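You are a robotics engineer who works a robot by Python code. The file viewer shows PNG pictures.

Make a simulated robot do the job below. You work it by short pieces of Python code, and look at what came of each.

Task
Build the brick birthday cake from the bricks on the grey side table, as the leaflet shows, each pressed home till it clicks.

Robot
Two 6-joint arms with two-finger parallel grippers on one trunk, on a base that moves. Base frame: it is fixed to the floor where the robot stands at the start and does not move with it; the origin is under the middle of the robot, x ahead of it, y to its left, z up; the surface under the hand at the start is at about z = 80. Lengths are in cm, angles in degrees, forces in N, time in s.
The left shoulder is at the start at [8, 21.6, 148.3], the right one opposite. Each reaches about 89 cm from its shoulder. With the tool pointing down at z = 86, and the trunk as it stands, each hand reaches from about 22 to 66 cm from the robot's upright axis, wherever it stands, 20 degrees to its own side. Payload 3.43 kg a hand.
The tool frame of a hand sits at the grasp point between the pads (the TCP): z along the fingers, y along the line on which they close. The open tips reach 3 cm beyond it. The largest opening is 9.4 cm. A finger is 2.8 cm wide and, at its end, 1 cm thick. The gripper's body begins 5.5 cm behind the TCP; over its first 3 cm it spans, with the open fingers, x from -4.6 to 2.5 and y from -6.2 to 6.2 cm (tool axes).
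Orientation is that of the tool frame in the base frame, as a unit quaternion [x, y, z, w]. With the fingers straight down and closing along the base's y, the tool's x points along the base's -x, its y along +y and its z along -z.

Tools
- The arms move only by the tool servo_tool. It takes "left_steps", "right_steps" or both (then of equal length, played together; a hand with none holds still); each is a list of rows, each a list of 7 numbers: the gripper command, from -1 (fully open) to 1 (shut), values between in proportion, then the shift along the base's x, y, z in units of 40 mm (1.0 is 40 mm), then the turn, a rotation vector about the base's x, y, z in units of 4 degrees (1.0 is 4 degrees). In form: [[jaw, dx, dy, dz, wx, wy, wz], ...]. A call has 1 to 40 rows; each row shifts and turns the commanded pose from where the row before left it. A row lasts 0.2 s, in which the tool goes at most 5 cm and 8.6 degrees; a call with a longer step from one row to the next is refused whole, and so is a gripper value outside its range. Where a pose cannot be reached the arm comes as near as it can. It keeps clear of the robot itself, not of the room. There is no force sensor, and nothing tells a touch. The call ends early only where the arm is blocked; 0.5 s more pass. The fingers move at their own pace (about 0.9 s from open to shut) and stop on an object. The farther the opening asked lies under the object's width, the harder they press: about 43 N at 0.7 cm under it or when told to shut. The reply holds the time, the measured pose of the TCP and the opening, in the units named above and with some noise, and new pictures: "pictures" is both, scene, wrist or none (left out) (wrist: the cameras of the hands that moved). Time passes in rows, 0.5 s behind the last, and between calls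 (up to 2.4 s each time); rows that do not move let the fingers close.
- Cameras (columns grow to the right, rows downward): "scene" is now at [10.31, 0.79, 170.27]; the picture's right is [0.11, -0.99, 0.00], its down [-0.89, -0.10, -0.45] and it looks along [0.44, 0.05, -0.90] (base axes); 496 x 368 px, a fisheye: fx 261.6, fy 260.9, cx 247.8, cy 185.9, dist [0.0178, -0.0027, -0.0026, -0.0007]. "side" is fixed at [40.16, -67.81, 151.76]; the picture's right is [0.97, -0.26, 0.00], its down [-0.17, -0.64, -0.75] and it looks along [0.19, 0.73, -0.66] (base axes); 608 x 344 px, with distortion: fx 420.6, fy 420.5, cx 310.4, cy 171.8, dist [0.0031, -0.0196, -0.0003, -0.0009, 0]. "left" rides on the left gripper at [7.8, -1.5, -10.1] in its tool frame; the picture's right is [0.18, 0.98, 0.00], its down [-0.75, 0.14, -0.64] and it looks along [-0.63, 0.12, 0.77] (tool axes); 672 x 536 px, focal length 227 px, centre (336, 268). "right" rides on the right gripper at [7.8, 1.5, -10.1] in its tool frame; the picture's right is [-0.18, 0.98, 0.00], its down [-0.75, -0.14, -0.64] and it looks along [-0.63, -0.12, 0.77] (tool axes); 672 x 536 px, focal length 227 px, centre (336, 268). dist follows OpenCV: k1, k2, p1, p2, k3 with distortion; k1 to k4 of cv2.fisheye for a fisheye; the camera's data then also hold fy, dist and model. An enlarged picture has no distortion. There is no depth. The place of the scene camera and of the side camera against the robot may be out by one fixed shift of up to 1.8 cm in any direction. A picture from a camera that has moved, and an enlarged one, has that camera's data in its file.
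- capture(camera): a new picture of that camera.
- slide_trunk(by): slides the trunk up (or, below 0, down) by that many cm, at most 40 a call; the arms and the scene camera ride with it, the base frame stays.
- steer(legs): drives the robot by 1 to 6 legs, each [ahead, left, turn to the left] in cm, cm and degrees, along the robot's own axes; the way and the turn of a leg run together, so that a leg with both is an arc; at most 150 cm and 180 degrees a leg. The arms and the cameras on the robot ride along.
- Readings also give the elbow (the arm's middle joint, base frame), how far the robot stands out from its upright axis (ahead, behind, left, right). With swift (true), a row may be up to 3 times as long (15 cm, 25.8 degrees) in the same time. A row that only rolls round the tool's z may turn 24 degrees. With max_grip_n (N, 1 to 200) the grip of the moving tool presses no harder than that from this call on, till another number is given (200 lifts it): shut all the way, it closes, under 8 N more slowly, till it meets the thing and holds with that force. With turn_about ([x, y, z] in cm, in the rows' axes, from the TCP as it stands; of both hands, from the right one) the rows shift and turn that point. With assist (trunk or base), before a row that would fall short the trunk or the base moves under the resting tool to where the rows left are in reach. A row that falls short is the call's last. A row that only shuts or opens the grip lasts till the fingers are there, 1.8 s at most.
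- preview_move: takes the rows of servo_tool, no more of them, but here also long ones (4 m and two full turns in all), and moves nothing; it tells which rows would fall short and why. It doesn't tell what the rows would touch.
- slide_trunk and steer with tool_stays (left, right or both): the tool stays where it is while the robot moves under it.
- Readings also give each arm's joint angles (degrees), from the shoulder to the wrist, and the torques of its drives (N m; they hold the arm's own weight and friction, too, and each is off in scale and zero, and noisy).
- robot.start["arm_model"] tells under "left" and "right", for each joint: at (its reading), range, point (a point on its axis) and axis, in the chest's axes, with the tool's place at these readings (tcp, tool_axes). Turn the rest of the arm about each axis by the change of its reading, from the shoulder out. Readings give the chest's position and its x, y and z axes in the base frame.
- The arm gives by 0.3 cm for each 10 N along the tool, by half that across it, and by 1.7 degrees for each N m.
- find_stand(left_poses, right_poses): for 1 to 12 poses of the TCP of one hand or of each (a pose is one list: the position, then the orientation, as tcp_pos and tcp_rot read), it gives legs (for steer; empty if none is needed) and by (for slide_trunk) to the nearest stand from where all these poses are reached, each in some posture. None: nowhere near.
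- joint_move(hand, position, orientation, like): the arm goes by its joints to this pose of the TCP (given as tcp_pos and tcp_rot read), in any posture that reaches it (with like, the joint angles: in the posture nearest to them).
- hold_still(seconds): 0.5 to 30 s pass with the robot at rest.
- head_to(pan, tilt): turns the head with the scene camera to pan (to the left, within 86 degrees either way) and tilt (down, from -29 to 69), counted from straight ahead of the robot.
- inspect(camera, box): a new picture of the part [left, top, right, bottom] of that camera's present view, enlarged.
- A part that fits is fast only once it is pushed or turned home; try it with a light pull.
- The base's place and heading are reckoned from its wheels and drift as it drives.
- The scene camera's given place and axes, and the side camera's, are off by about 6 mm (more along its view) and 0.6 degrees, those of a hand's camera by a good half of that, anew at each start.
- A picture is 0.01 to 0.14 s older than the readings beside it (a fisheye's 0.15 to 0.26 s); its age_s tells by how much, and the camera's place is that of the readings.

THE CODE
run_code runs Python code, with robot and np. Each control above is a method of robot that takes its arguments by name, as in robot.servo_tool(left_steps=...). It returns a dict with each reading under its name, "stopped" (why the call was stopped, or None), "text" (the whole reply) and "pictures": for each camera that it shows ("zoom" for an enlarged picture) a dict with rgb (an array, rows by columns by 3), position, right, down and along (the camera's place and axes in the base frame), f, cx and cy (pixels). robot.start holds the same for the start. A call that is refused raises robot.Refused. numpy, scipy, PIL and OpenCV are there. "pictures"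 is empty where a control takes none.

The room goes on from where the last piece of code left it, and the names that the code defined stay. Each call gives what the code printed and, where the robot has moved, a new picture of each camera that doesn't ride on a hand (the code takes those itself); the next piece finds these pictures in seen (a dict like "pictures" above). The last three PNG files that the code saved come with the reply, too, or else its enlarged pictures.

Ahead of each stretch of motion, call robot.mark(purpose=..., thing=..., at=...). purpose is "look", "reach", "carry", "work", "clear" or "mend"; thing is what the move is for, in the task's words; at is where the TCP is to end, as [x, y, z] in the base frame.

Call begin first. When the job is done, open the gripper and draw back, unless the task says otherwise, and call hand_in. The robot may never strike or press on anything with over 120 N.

Request:
begin()

```text
The code runs in /workdir/runs/start0.
time: 0.0
left_tcp_pos: [51.15, 14.51, 101.39]
left_tcp_rot: [0.0, 1.0, 0.0, 0.0]
left_finger_gap: 9.38
left_joint angles: [-9.2, 14.6, 0.0, 96.2, 0.0, -110.7, 9.2]
left_joint torques: [-0.84, 12.23, -0.29, 7.33, 0.09, -0.1, -0.05]
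left_elbow: [20.54, 19.48, 114.06]
right_tcp_pos: [43.09, -23.47, 101.43]
right_tcp_rot: [-0.001, 1.0, 0.001, 0.0]
right_finger_gap: 9.39
right_joint angles: [3.0, 1.6, 0.0, 112.8, 0.0, -114.4, -3.1]
right_joint torques: [0.52, 9.81, 0.2, 6.87, 0.03, -0.02, -0.04]
right_elbow: [12.58, -21.63, 112.02]
trunk travel left (down, up): [-81.4, 2.6]
robot x, y, heading: [0.22, -0.18, -0.1]
stands out: [55.8, 33.2, 30.4, 30.5]
chest position: [0.02, 0.06, 148.15]
chest axes: [[1.0, 0.0, -0.0002], [0.0, 1.0, 0.0], [0.0002, 0.0, 1.0]]
head pan, tilt: [6.2, 63.5]
at 0 s; pictures: scene, side
```

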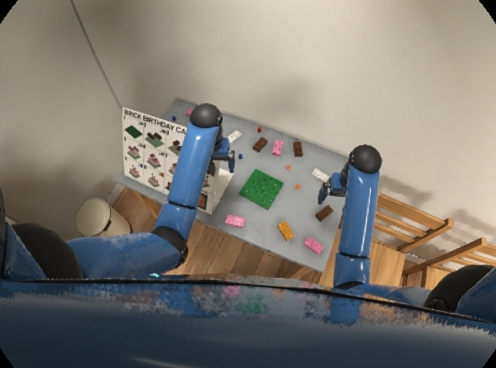

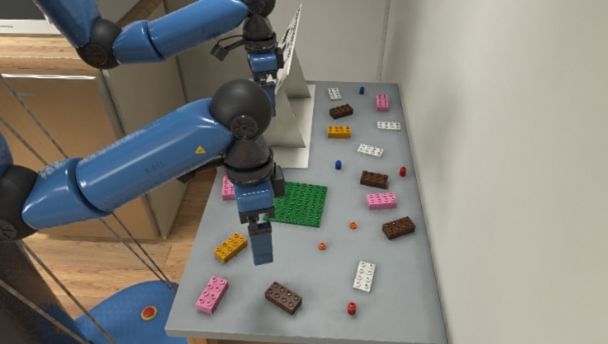

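```python
from PIL import Image
import cv2, json
def save(p,name):
    Image.fromarray(np.asarray(p['rgb']).astype(np.uint8)).save(name)
print(robot.start.keys())
print(robot.start['arm_model'])
r=robot.inspect(camera='scene',box=[110,95,240,225]); save(r['pictures']['zoom'],'a.png')
print({k:v for k,v in r['pictures']['zoom'].items() if k!='rgb'}, r['pictures']['zoom']['rgb'].shape)
r=robot.capture(camera='left'); save(r['pictures']['left'],'b.png')
print({k:v for k,v in r['pictures']['left'].items() if k!='rgb'})
r=robot.capture(camera='right'); save(r['pictures']['right'],'c.png')
print(r['text'])
```

```text
dict_keys(['stopped', 'text', 'time', 'left_tcp_pos', 'left_tcp_rot', 'left_finger_gap', 'left_joint angles', 'left_joint torques', 'left_elbow', 'right_tcp_pos', 'right_tcp_rot', 'right_finger_gap', 'right_joint angles', 'right_joint torques', 'right_elbow', 'trunk travel left (down, up)', 'robot x, y, heading', 'stands out', 'chest position', 'chest axes', 'head pan, tilt', 'pictures', 'arm_model'])
{'left': {'at': [-9.24, 14.55, 0.0, 96.19, 0.0, -110.74, 9.24], 'range': [[-107.0, 107.0], [-66.0, 124.0], [0.0, 0.0], [2.0, 147.0], [-164.0, 164.0], [-115.0, 115.0], [-172.0, 172.0]], 'point': [[7.97, 21.57, 10.21], [7.97, 21.57, 0.02], [10.67, 21.13, -10.5], [20.5, 19.53, -34.13], [31.17, 17.79, -33.99], [51.1, 14.55, -26.33], [51.11, 14.55, -33.33]], 'axis': [[-0.0002, 0.0, 1.0], [-0.1605, -0.987, 0.0], [0.0, 0.0, 0.0], [-0.1605, -0.987, 0.0], [-0.923, 0.1501, -0.3544], [-0.1605, -0.987, 0.0], [-0.0003, 0.0, 1.0]], 'slides': [False, False, False, False, False, False, False], 'tcp': [51.11, 14.55, -46.83], 'tool_axes': [[-1.0, 0.0, -0.0003], [0.0, 1.0, 0.0], [0.0003, 0.0, -1.0]]}, 'right': {'at': [3.04, 1.65, 0.0, 112.79, -0.04, -114.4, -3.12], 'range': [[-107.0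, 107.0], [-66.0, 124.0], [0.0, 0.0], [2.0, 147.0], [-164.0, 164.0], [-115.0, 115.0], [-172.0, 172.0]], 'point': [[7.97, -21.56, 10.21], [7.97, -21.56, 0.02], [8.28, -21.58, -10.85], [12.71, -21.81, -36.1], [23.48, -22.38, -35.26], [43.11, -23.42, -26.33], [43.11, -23.43, -33.33]], 'axis': [[0.0002, 0.0, -1.0], [-0.053, -0.9986, 0.0], [0.0, 0.0, 0.0], [-0.053, -0.9986, 0.0], [0.9091, -0.0482, 0.4138], [-0.0533, -0.9986, 0.0007], [0.0008, -0.0007, -1.0]], 'slides': [False, False, False, False, False, False, False], 'tcp': [43.12, -23.44, -46.83], 'tool_axes': [[-1.0, -0.0011, -0.0008], [-0.0011, 1.0, -0.0007], [0.0008, -0.0007, -1.0]]}}
{'position': array([ 10.31,   0.79, 170.27]), 'right': array([ 0.1076, -0.9942,  0.    ]), 'down': array([-0.8901, -0.0963, -0.4456]), 'along': array([ 0.443 ,  0.048 , -0.8953]), 'f': 862.7, 'cx': 521.7, 'cy': 348.7, 'age_s': 0.209} (496, 496, 3)
{'position': array([ 43.31,  13.08, 111.56]), 'right': array([-1.830e-01,  9.831e-01,  9.000e-04]), 'down': array([0.7532, 0.1396, 0.6428]), 'along': array([ 0.6318,  0.1183, -0.766 ]), 'f': 227.3, 'cx': 336.0, 'cy': 268.0, 'age_s': 0.022}
taken
at 0 s; pictures: a.png, b.png, c.png
```

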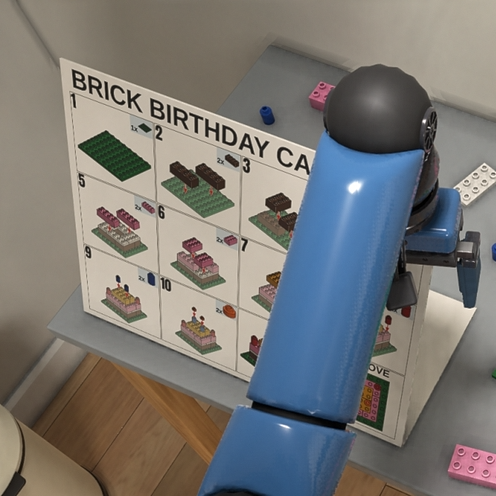

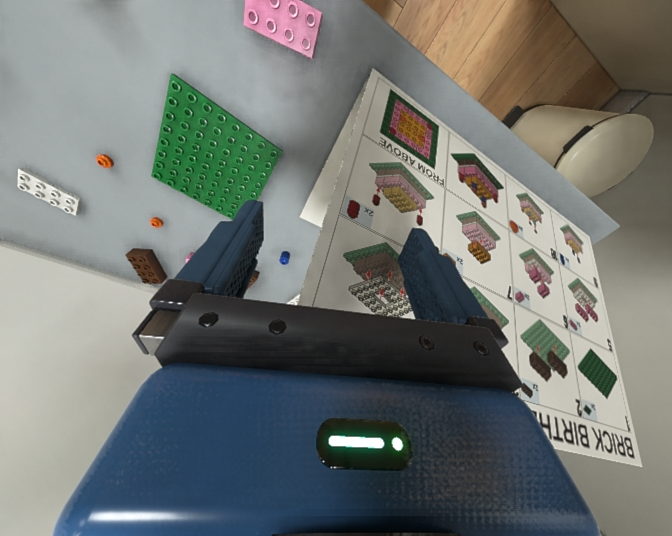

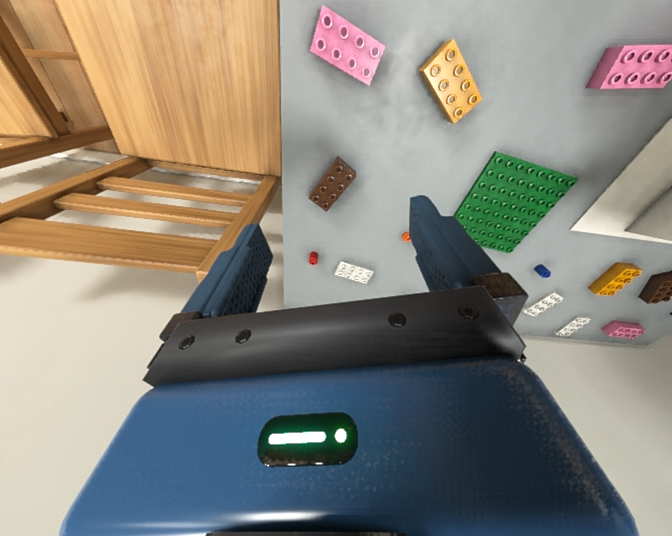

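```python
def insp(cam,box,name,rot=0):
    r=robot.inspect(camera=cam,box=box); p=r['pictures']['zoom']
    im=Image.fromarray(np.asarray(p['rgb']).astype(np.uint8))
    if rot: im=im.rotate(rot,expand=True,resample=Image.BICUBIC)
    im.save(name); return p
p1=insp('left',[340,70,480,240],'a.png',180)
p2=insp('left',[430,130,620,330],'b.png',180)
p3=insp('left',[300,220,440,330],'c.png',180)
print(p1['rgb'].shape,p2['rgb'].shape)
```

```text
(536, 672, 3) (536, 672, 3)
at 0 s; pictures: a.png, b.png, c.png
```

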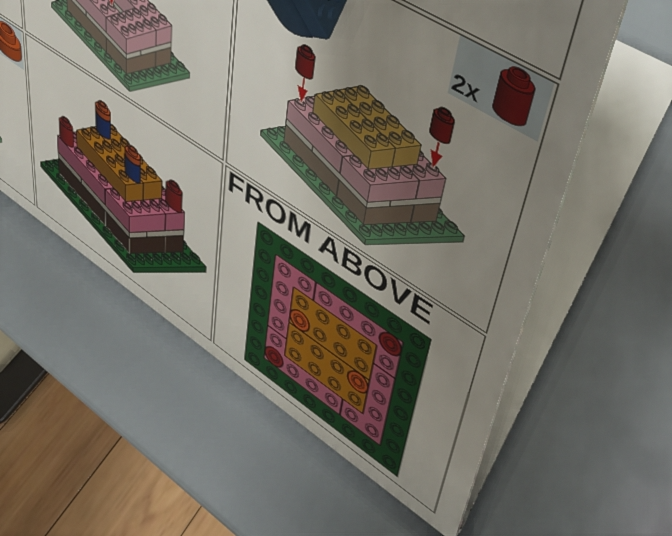

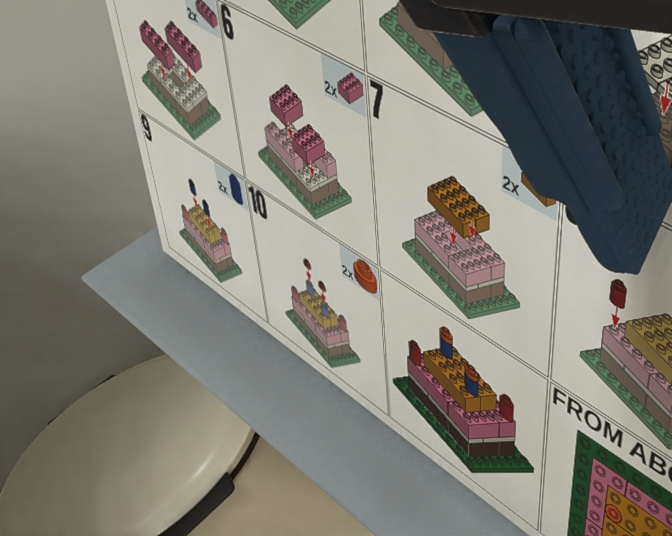

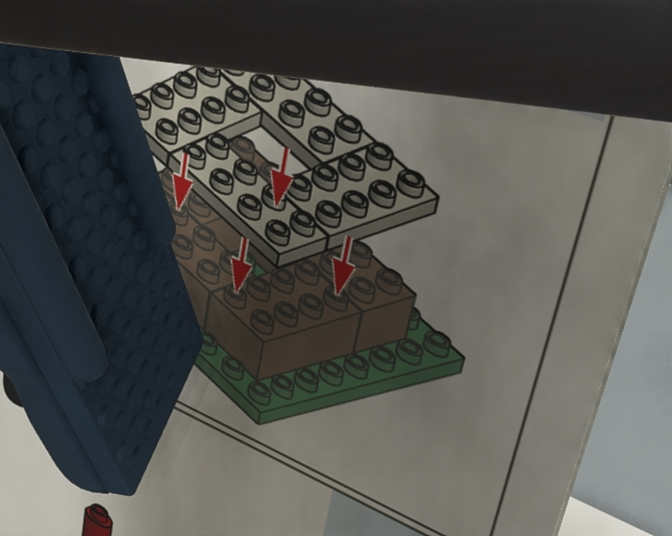

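```python
def ray(p,u,v):
    d=np.array(p['along'])+(u-p['cx'])/p['f']*np.array(p['right'])+(v-p['cy'])/p.get('fy',p['f'])*np.array(p['down'])
    return d/np.linalg.norm(d)
def onz(p,u,v,z):
    d=ray(p,u,v); o=np.array(p['position']); return o+d*(z-o[2])/d[2]
def proj(p,P):
    P=np.asarray(P,float)-np.array(p['position'])
    z=P@np.array(p['along'])
    return np.stack([p['cx']+p['f']*(P@np.array(p['right']))/z, p['cy']+p.get('fy',p['f'])*(P@np.array(p['down']))/z],-1)
def tri(obs):
    A=np.zeros((3,3));b=np.zeros(3)
    for p,u,v in obs:
        d=ray(p,u,v);M=np.eye(3)-np.outer(d,d);A+=M;b+=M@np.array(p['position'])
    X=np.linalg.solve(A,b)
    return X,[np.round(proj(p,X)-[u,v],1) for p,u,v in obs]
L0=robot.capture(camera='left')['pictures']['left']
R0=robot.capture(camera='right')['pictures']['right']
S1=insp('scene',[110,95,240,225],'a.png')
pz=insp('left',[520,150,670,480],'b.png')
print({k:v for k,v in pz.items() if k!='rgb'})
SD=insp('side',[150,60,460,344],'c.png')
print({k:v for k,v in SD.items() if k!='rgb'},SD['rgb'].shape)
```

```text
{'position': array([ 43.31,  13.08, 111.56]), 'right': array([-1.830e-01,  9.831e-01,  9.000e-04]), 'down': array([0.7532, 0.1396, 0.6428]), 'along': array([ 0.6318,  0.1183, -0.766 ]), 'f': 369.2, 'cx': 126.3, 'cy': 191.7, 'age_s': 0.022}
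{'position': array([ 40.16, -67.81, 151.76]), 'right': array([ 0.966 , -0.2586,  0.    ]), 'down': array([-0.1706, -0.6373, -0.7515]), 'along': array([ 0.1943,  0.7259, -0.6598]), 'f': 511.1, 'cx': 310.2, 'cy': 135.8, 'age_s': 0.015} (346, 608, 3)
at 0 s; pictures: a.png, b.png, c.png
```

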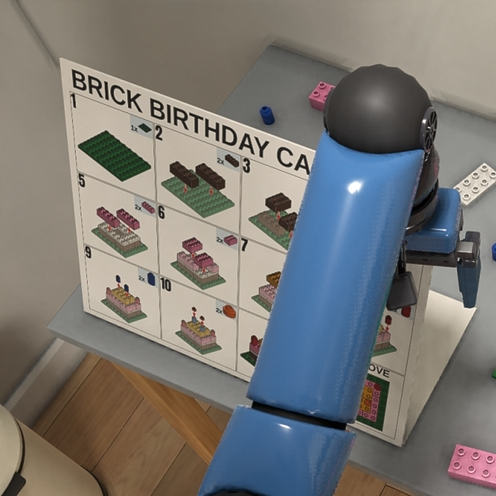

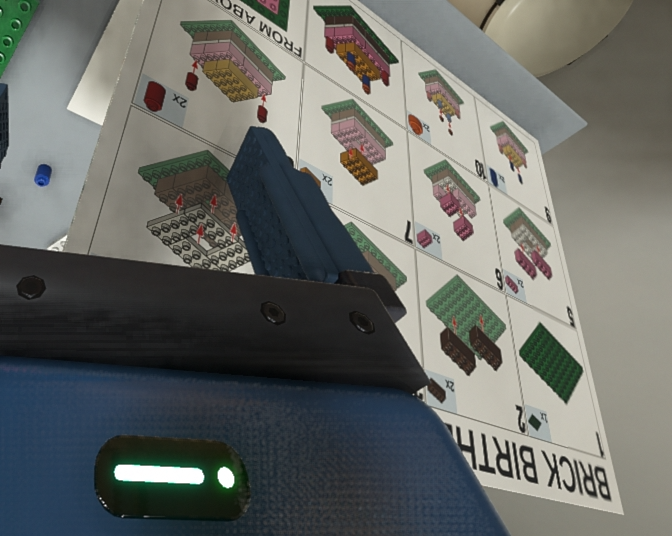

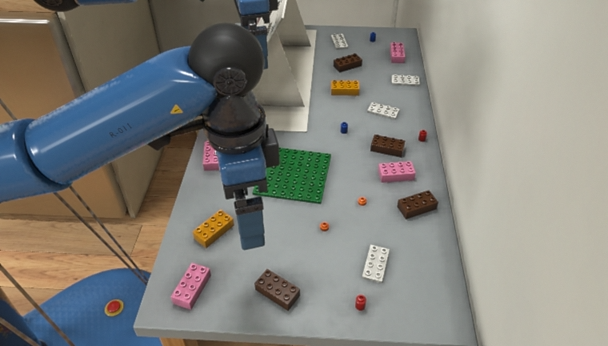

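```python
TL,e=tri([(S1,61,58),(pz,622,513)]);print(TL,e)
BL,e=tri([(S1,84,311),(pz,540,140)]);print(BL,e)
BR,e=tri([(S1,402,446),(L0,373,68)]);print(BR,e)
print(np.linalg.norm(TL-BL),np.linalg.norm(BR-BL),np.dot(TL-BL,BR-BL))
def rect(p,O,U,V,W,H):
    # O origin, U,V full extents; output W x H
    s,t=np.meshgrid((np.arange(W)+.5)/W,(np.arange(H)+.5)/H)
    P=O+s[...,None]*U+t[...,None]*V
    uv=proj(p,P).astype(np.float32)
    img=np.asarray(p['rgb']).astype(np.uint8)
    out=cv2.remap(img,uv[...,0],uv[...,1],cv2.INTER_CUBIC)
    m=(uv[...,0]>=1)&(uv[...,0]<img.shape[1]-2)&(uv[...,1]>=1)&(uv[...,1]<img.shape[0]-2)
    return out,m
tilesL=[]
for x in range(280,660,100):
    for y in range(60,480,80):
        tilesL.append(robot.inspect(camera='left',box=[x,y,min(x+112,672),y+89])['pictures']['zoom'])
print(len(tilesL),tilesL[0]['f'])
def mosaic(tiles,O,U,V,W,H):
    out=np.zeros((H,W,3),np.uint8)
    for p in tiles:
        o,m=rect(p,O,U,V,W,H); out[m]=o[m]
    return out
U=BR-BL;V=BL-TL
m=mosaic(tilesL,TL-0.02*U-0.02*V,U*1.04,V*1.04,1600,1250)
Image.fromarray(m).save('a.png')
```

```text
[ 69.72751276  53.30789049 106.15615962] [array([ 2.4, -3.1]), array([ 5.1, -3.3])]
[55.41823804 59.25006865 78.49565672] [array([-0.1, -2.5]), array([ 0.7, -2.9])]
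[41.78413397 17.19557975 79.59036562] [array([ 3.5, -0.1]), array([3.7, 0. ])]
31.704388423363405 44.22292638170927 85.08132330855177
Traceback (most recent call last):
  File "code4", line 18, in <module>
    tilesL.append(robot.inspect(camera='left',box=[x,y,min(x+112,672),y+89])['pictures']['zoom'])
                  ~~~~~~~~~~~~~^^^^^^^^^^^^^^^^^^^^^^^^^^^^^^^^^^^^^^^^^^^^^
Refused: 549 is not a number from 0 to 536
at 0 s; pictures: 015_zoom.png, 016_zoom.png, 017_zoom.png
```

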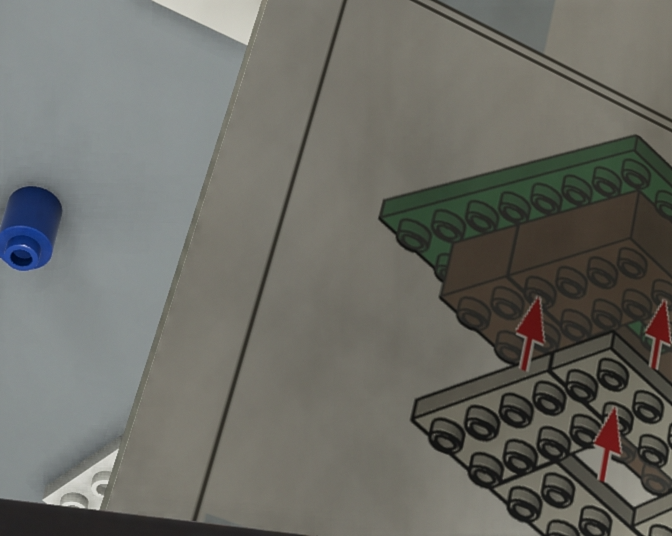

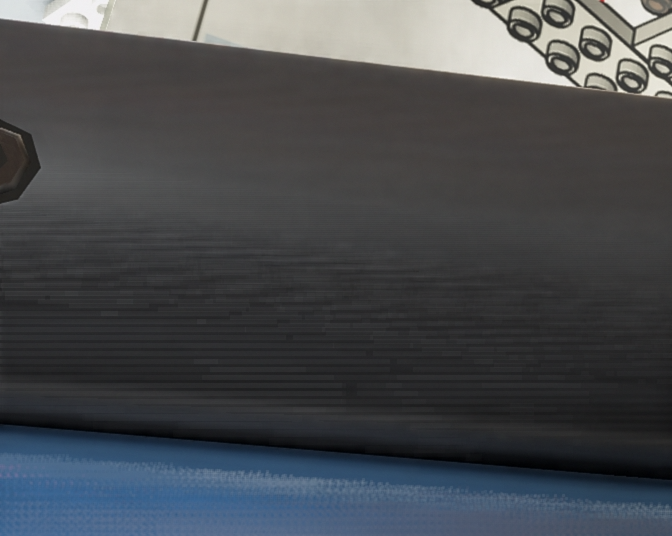

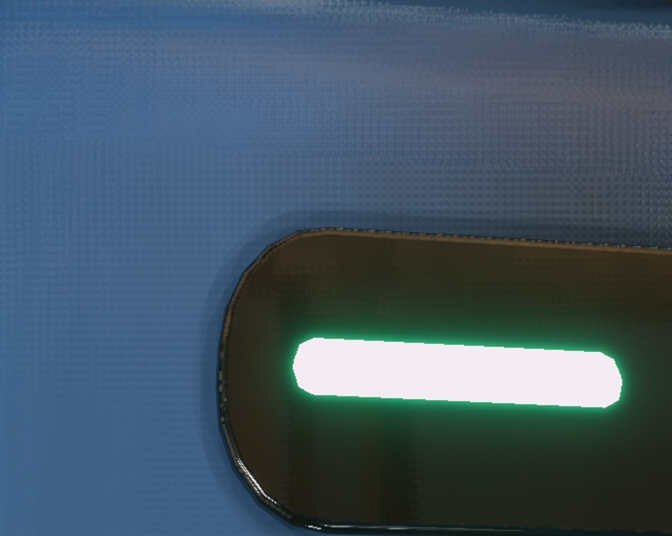

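```python
tilesL=[]
for x in [280,380,480,560]:
    for y in range(60,440,80):
        tilesL.append(robot.inspect(camera='left',box=[x,y,min(x+112,672),y+89])['pictures']['zoom'])
def mosaic(tiles,O,U,V,W,H):
    out=np.zeros((H,W,3),np.uint8)
    for p in tiles:
        o,m=rect(p,O,U,V,W,H); out[m]=o[m]
    return out
# plane from left-camera consistent corners
U=BR-BL;V=BL-TL
m=mosaic(tilesL,TL-0.02*U-0.02*V,U*1.08,V*1.08,1600,1150)
Image.fromarray(m).save('a.png')
tilesS=[]
for box in [[115,100,185,160],[115,140,185,200],[160,110,240,170],[160,160,240,220]]:
    tilesS.append(robot.inspect(camera='scene',box=box)['pictures']['zoom'])
m2=mosaic(tilesS,TL-0.02*U-0.02*V,U*1.08,V*1.08,1600,1150)
Image.fromarray(m2).save('b.png')
```

```text
at 0 s; pictures: a.png, b.png
```

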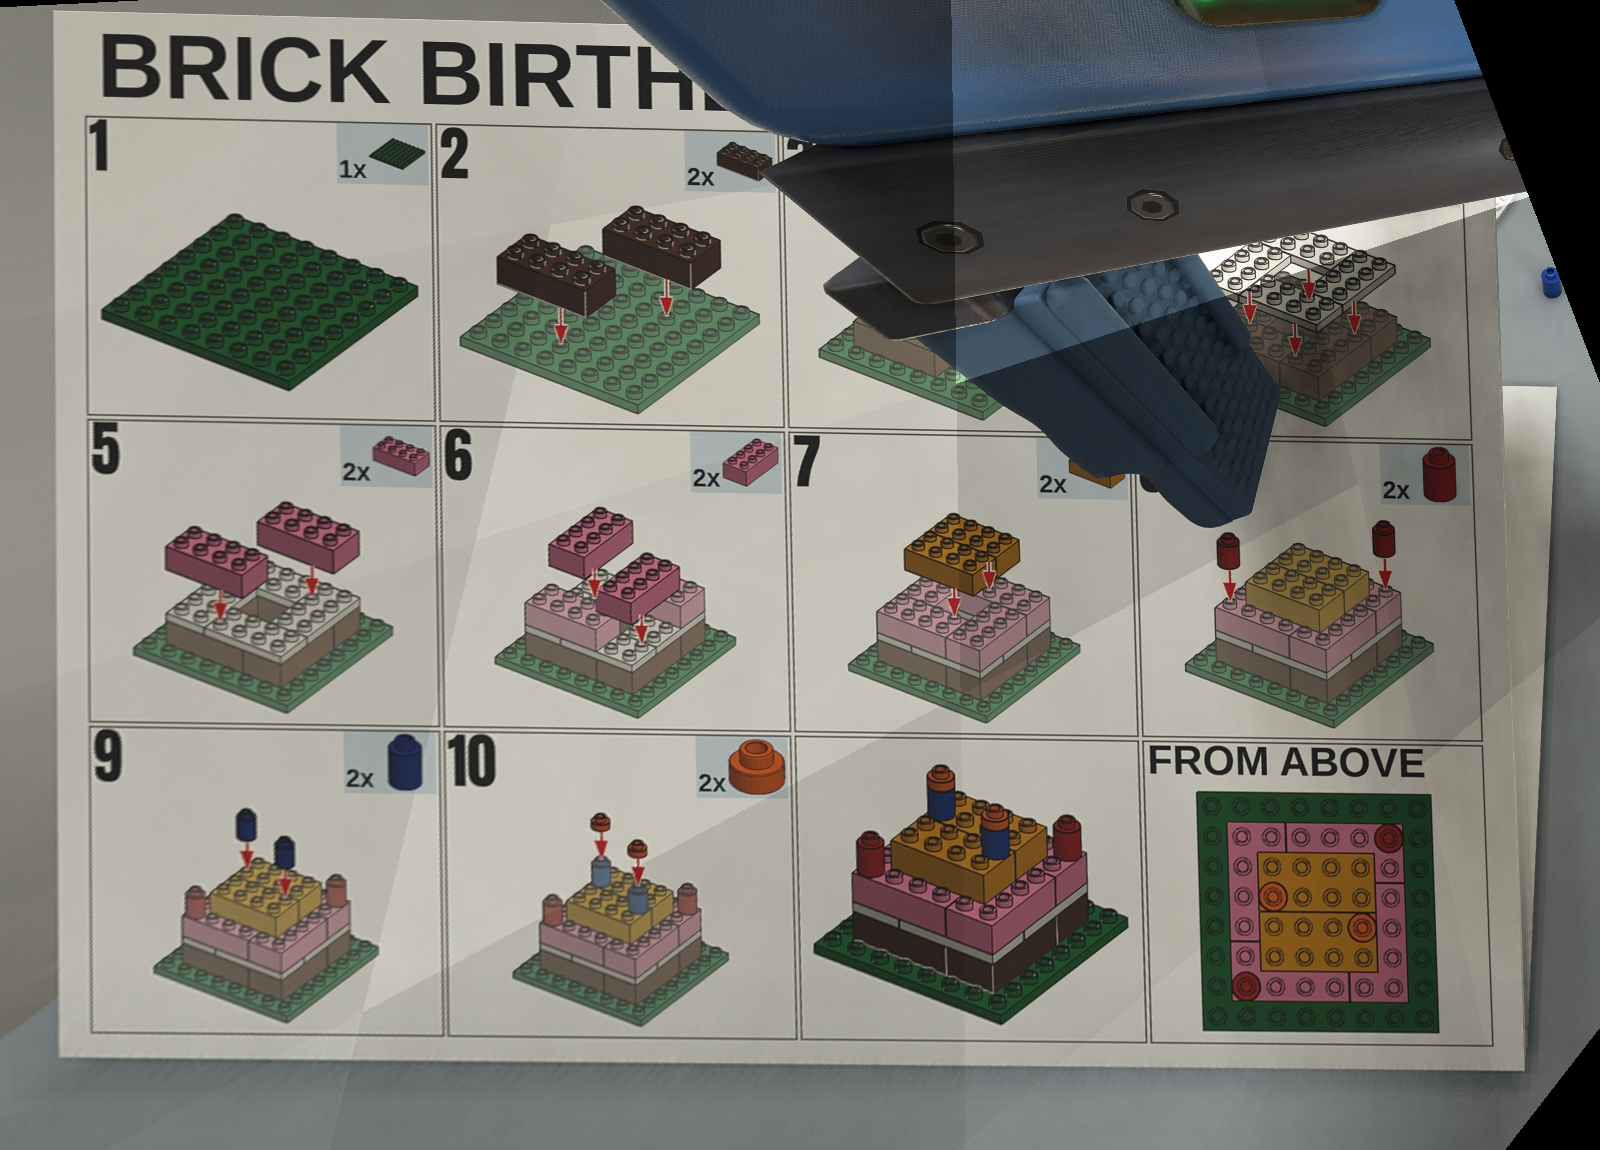

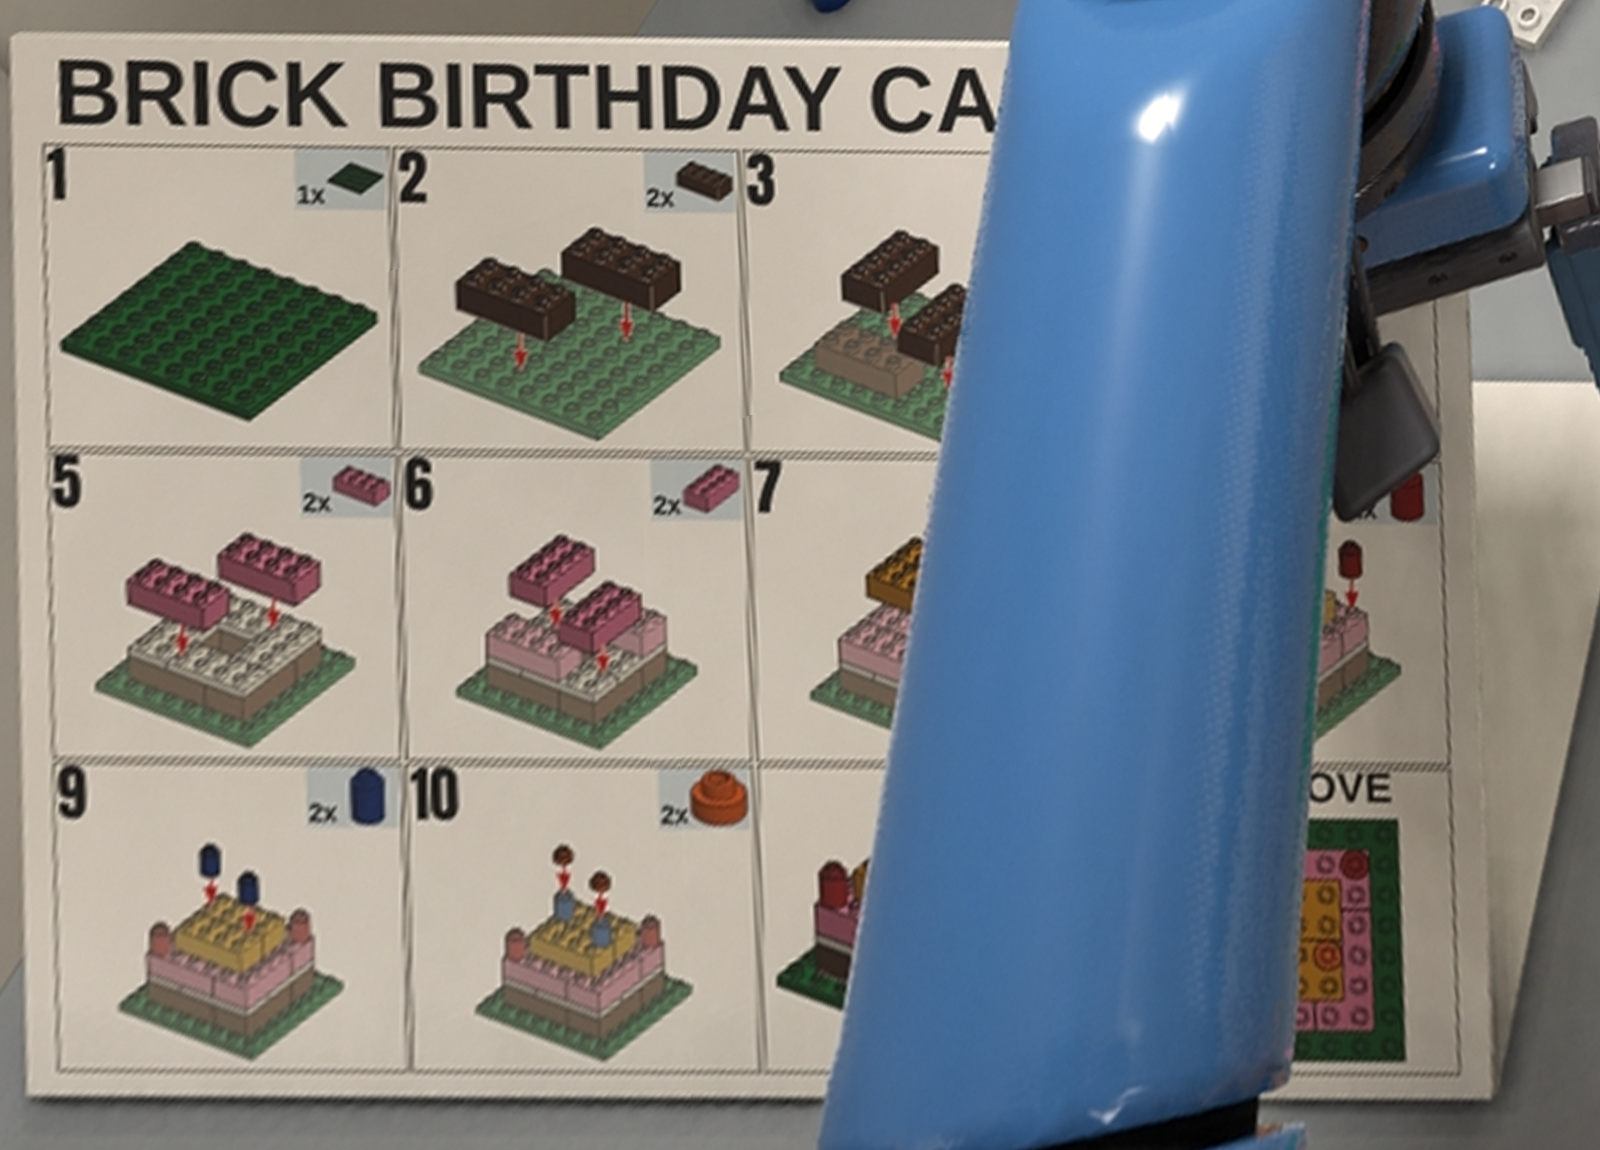

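```python
O0=TL-0.02*U-0.02*V;U0=U*1.08;V0=V*1.08
def crop(tiles,x0,y0,x1,y1,s=3):
    return mosaic(tiles,O0+U0*x0/1600+V0*y0/1150,U0*(x1-x0)/1600,V0*(y1-y0)/1150,int((x1-x0)*s),int((y1-y0)*s))
Image.fromarray(crop(tilesL,790,740,1500,1050,2.2)).save('a.png')
Image.fromarray(crop(tilesL,1150,190,1480,440,4)).save('b.png')
Image.fromarray(crop(tilesL,100,480,1120,740,1.6)).save('c.png')
```

```text
at 0 s; pictures: a.png, b.png, c.png
```

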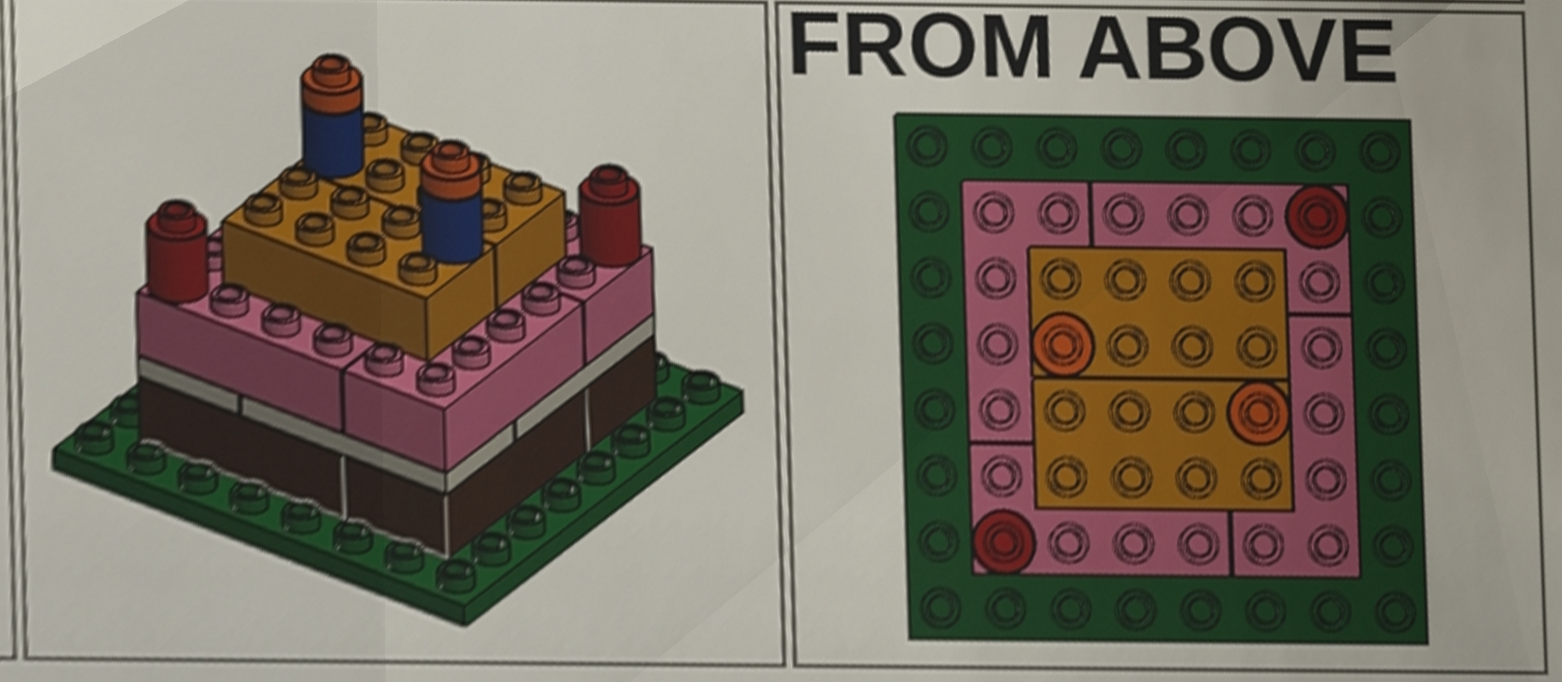

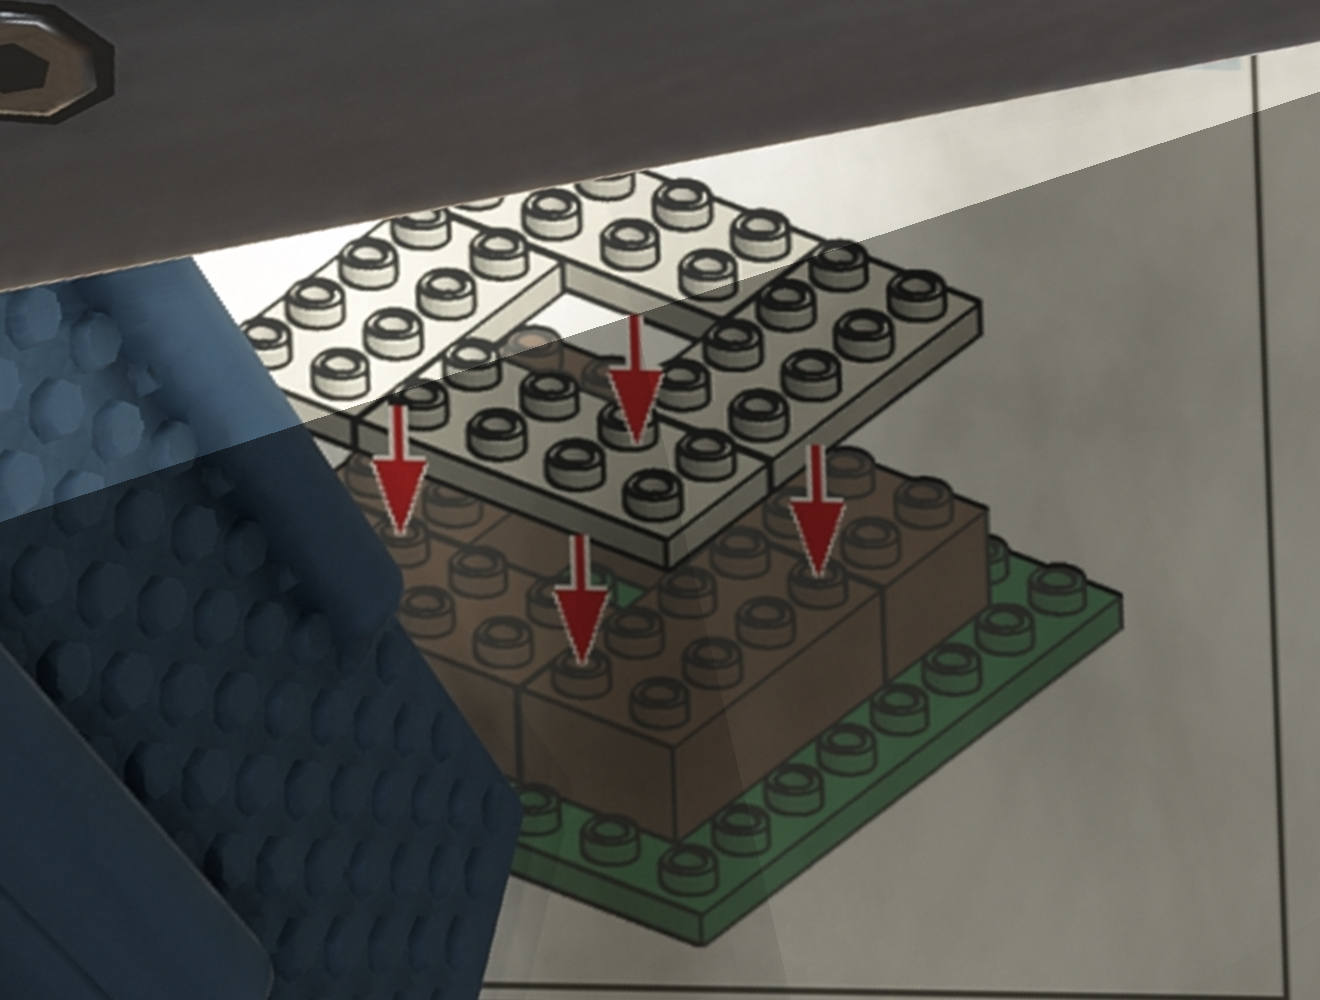

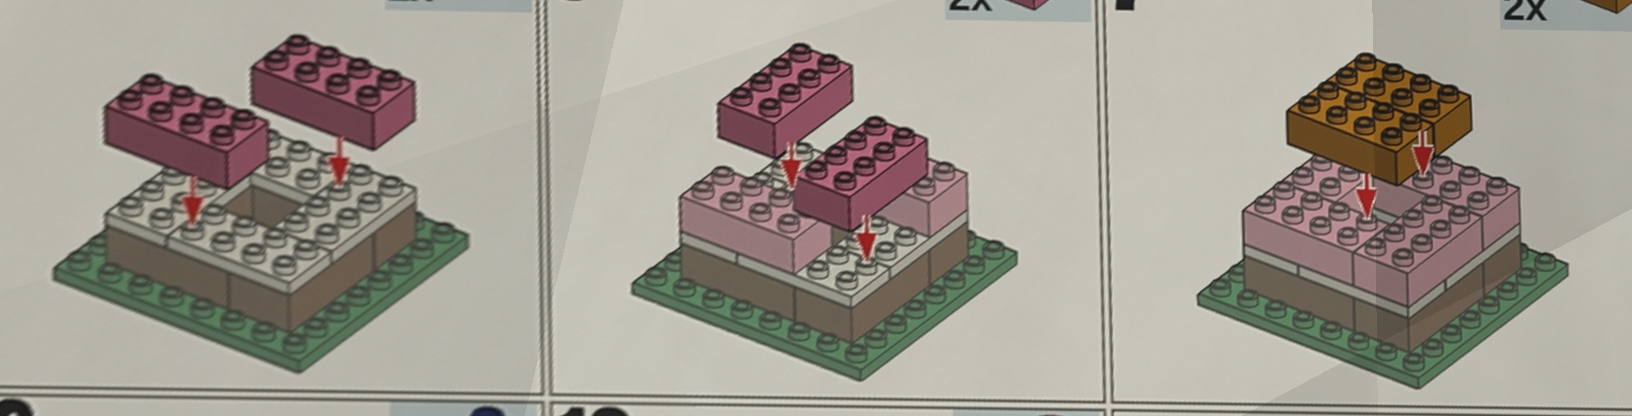

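```python
def tiles_of(cam,x0,y0,x1,y1,w,h,W,H):
    T=[]
    xs=np.arange(x0,x1,w*0.9); ys=np.arange(y0,y1,h*0.9)
    for x in xs:
        for y in ys:
            xx=int(min(x,W-w)); yy=int(min(y,H-h))
            T.append(robot.inspect(camera=cam,box=[xx,yy,xx+w,yy+h])['pictures']['zoom'])
    return T
tSide=tiles_of('side',180,75,430,340,102,58,608,344)
tScene=tiles_of('scene',160,90,350,275,83,62,496,368)
def topmap(tiles,x0,x1,y0,y1,z,s):
    # picture up = +x, picture left = +y
    return mosaic(tiles,np.array([x1,y1,z]),np.array([0,y0-y1,0.]),np.array([x0-x1,0,0.]),int((y1-y0)*s),int((x1-x0)*s))
Image.fromarray(topmap(tSide,20,100,-40,70,81,14)).save('a.png')
Image.fromarray(topmap(tScene,20,100,-40,70,81,14)).save('b.png')
print(len(tSide),len(tScene))
```

```text
18 12
at 0 s; pictures: a.png, b.png
```

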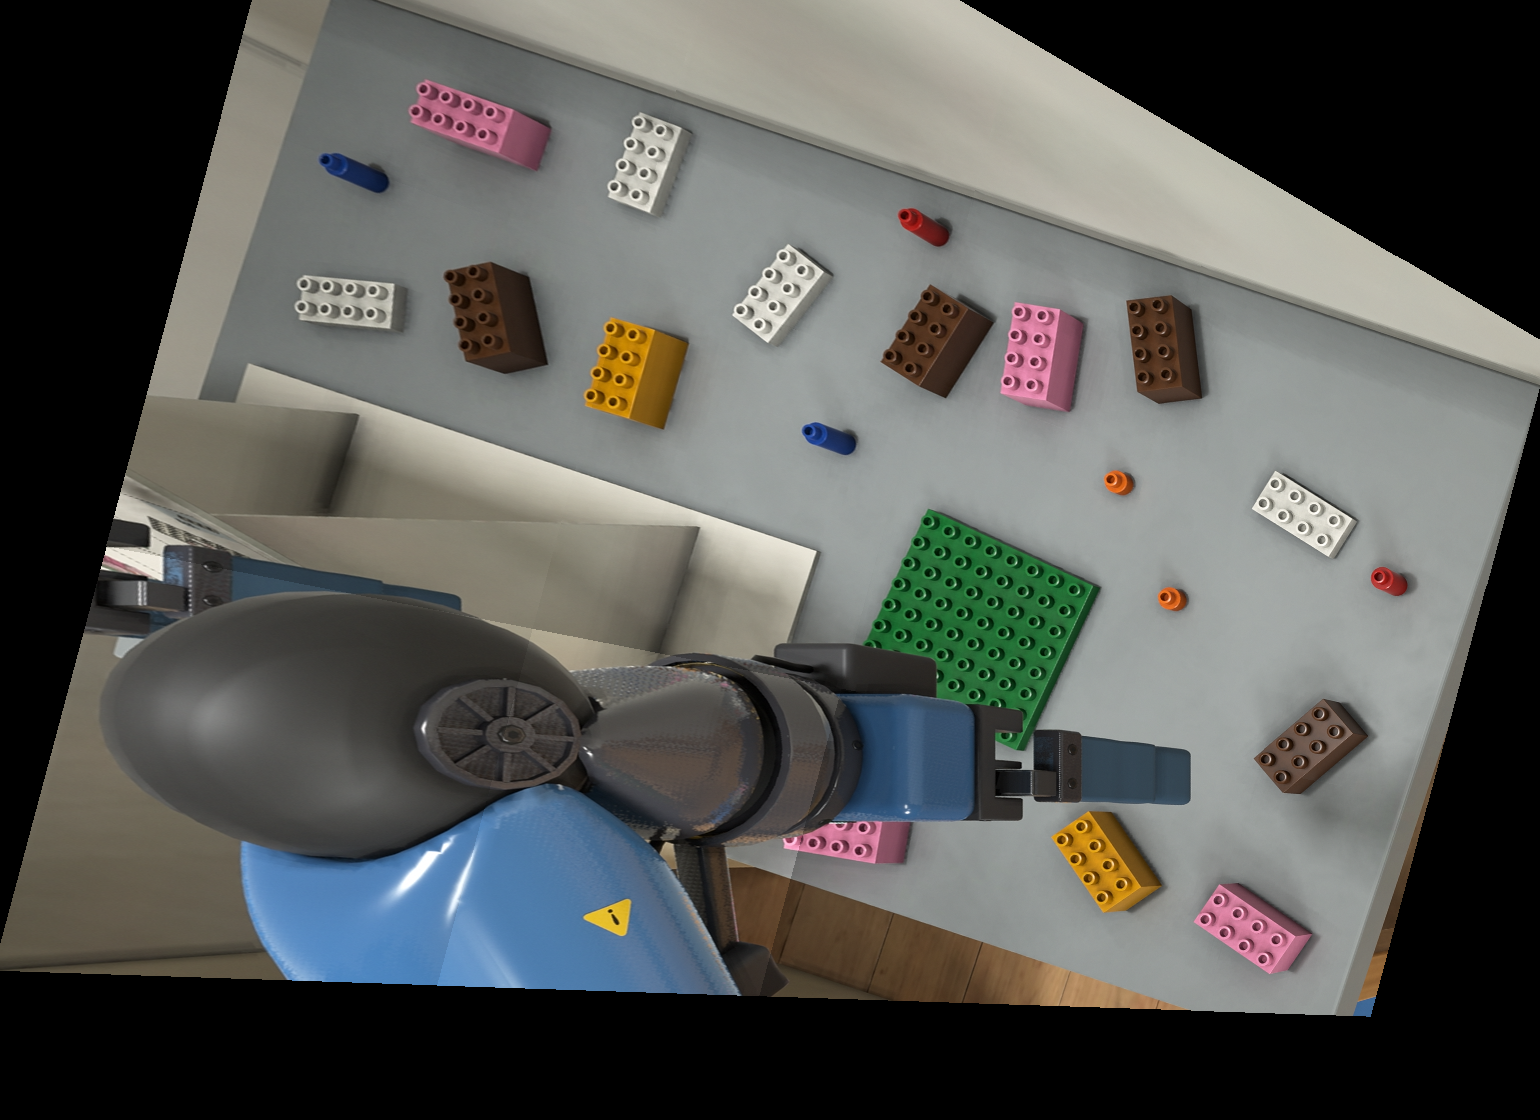

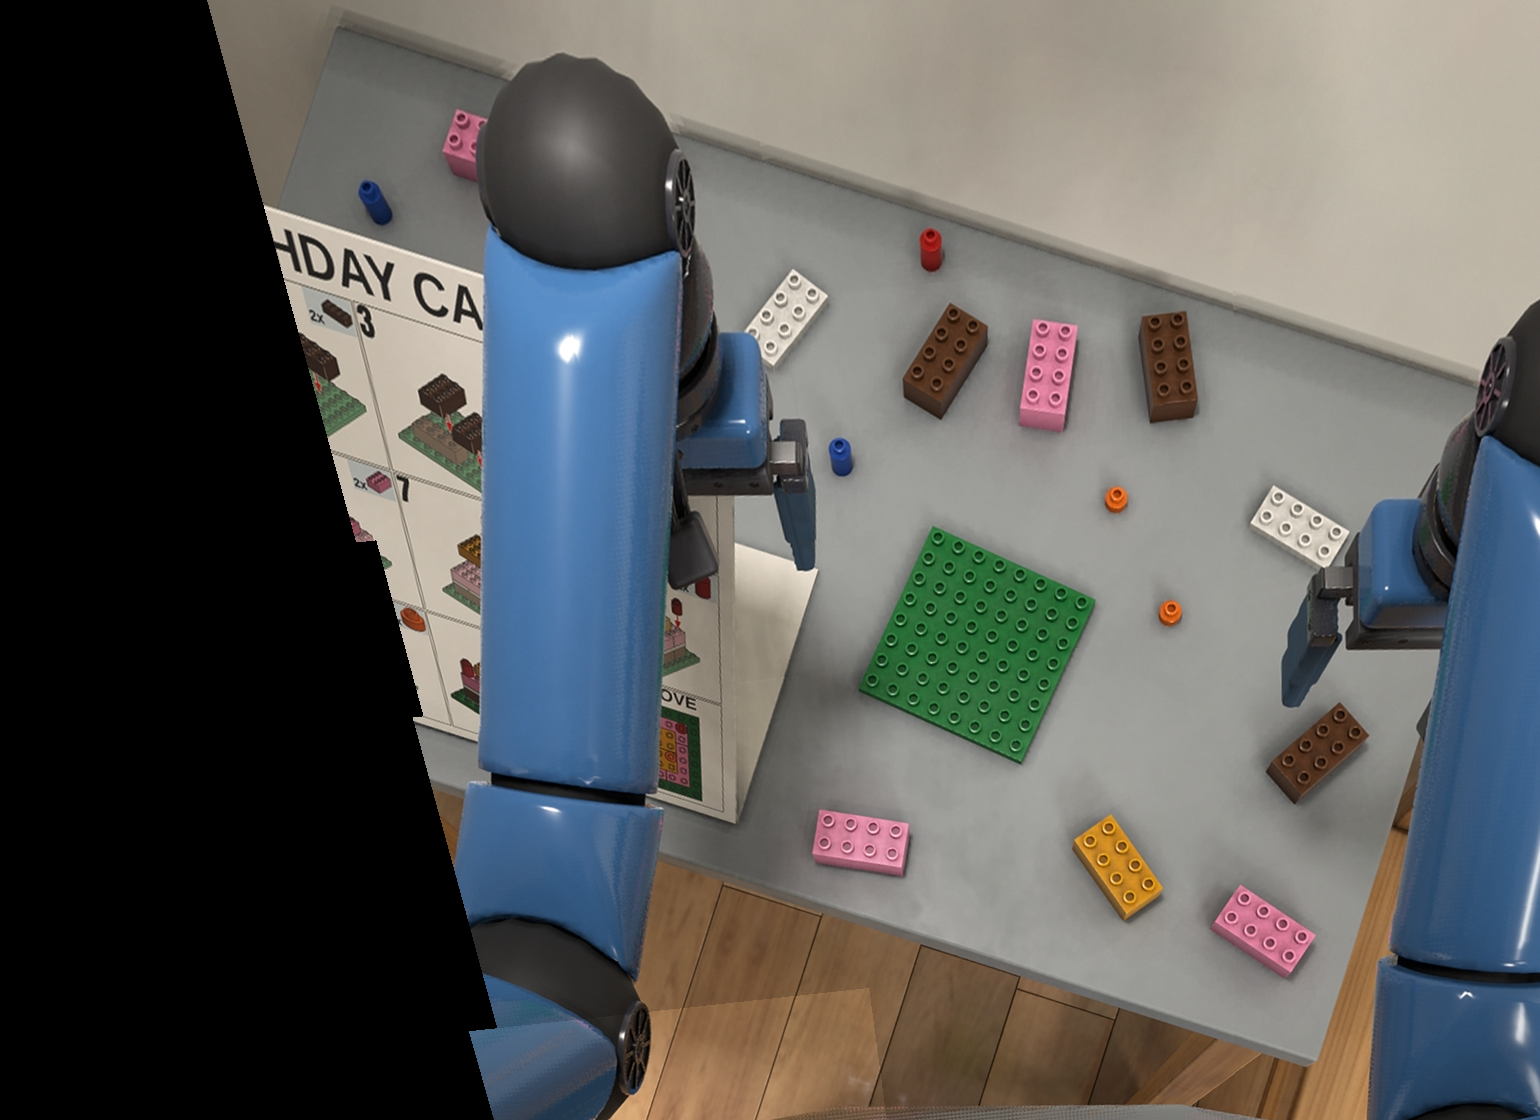

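```python
pa=insp('side',[0,100,300,344],'a.png')
pb=insp('scene',[40,90,260,290],'b.png')
pc=insp('scene',[260,120,496,300],'c.png')
```

```text
at 0 s; pictures: a.png, b.png, c.png
```

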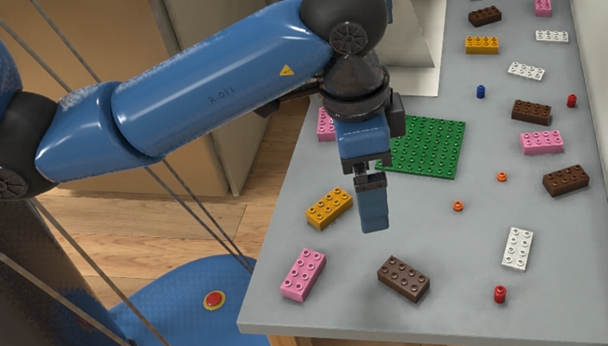

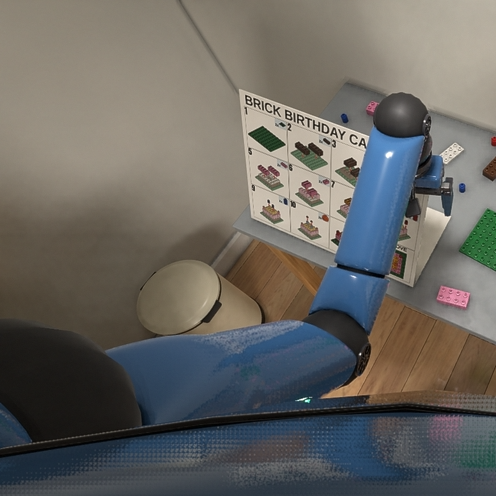

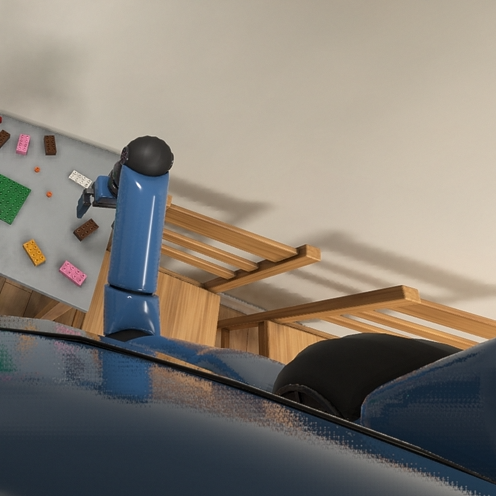

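```python
pd=insp('side',[230,0,450,180],'a.png')
pe=insp('side',[380,260,500,344],'b.png')
pf=insp('right',[130,100,400,320],'c.png')
```

```text
at 0 s; pictures: a.png, b.png, c.png
```

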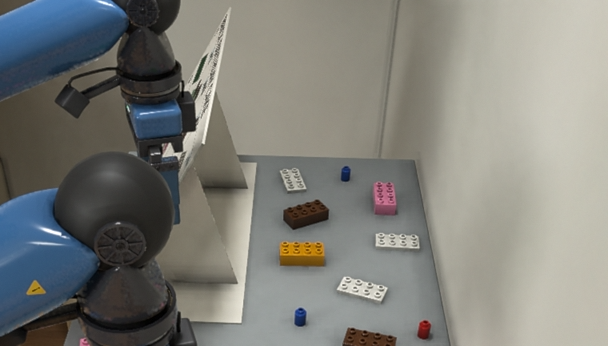

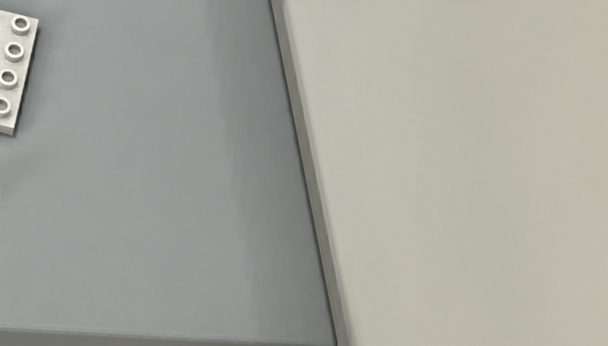

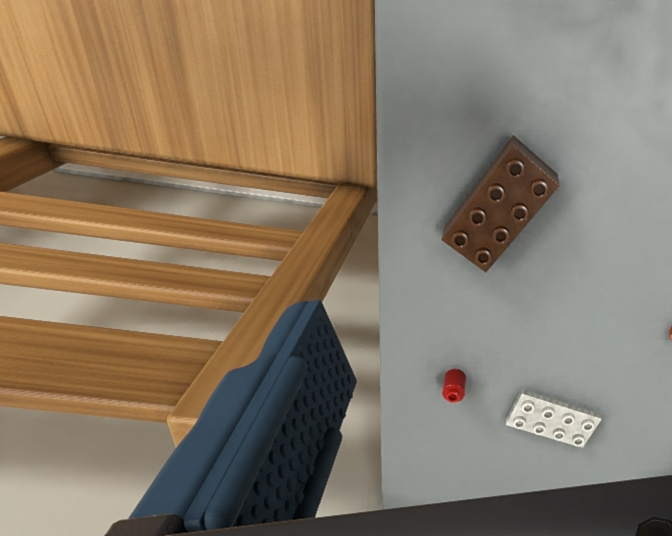

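```python
pa=insp('right',[395,35,507,124],'a.png')
pb=insp('left',[150,70,290,220],'b.png')
pc=insp('right',[395,185,507,274],'c.png')
```

```text
at 0 s; pictures: a.png, b.png, c.png
```

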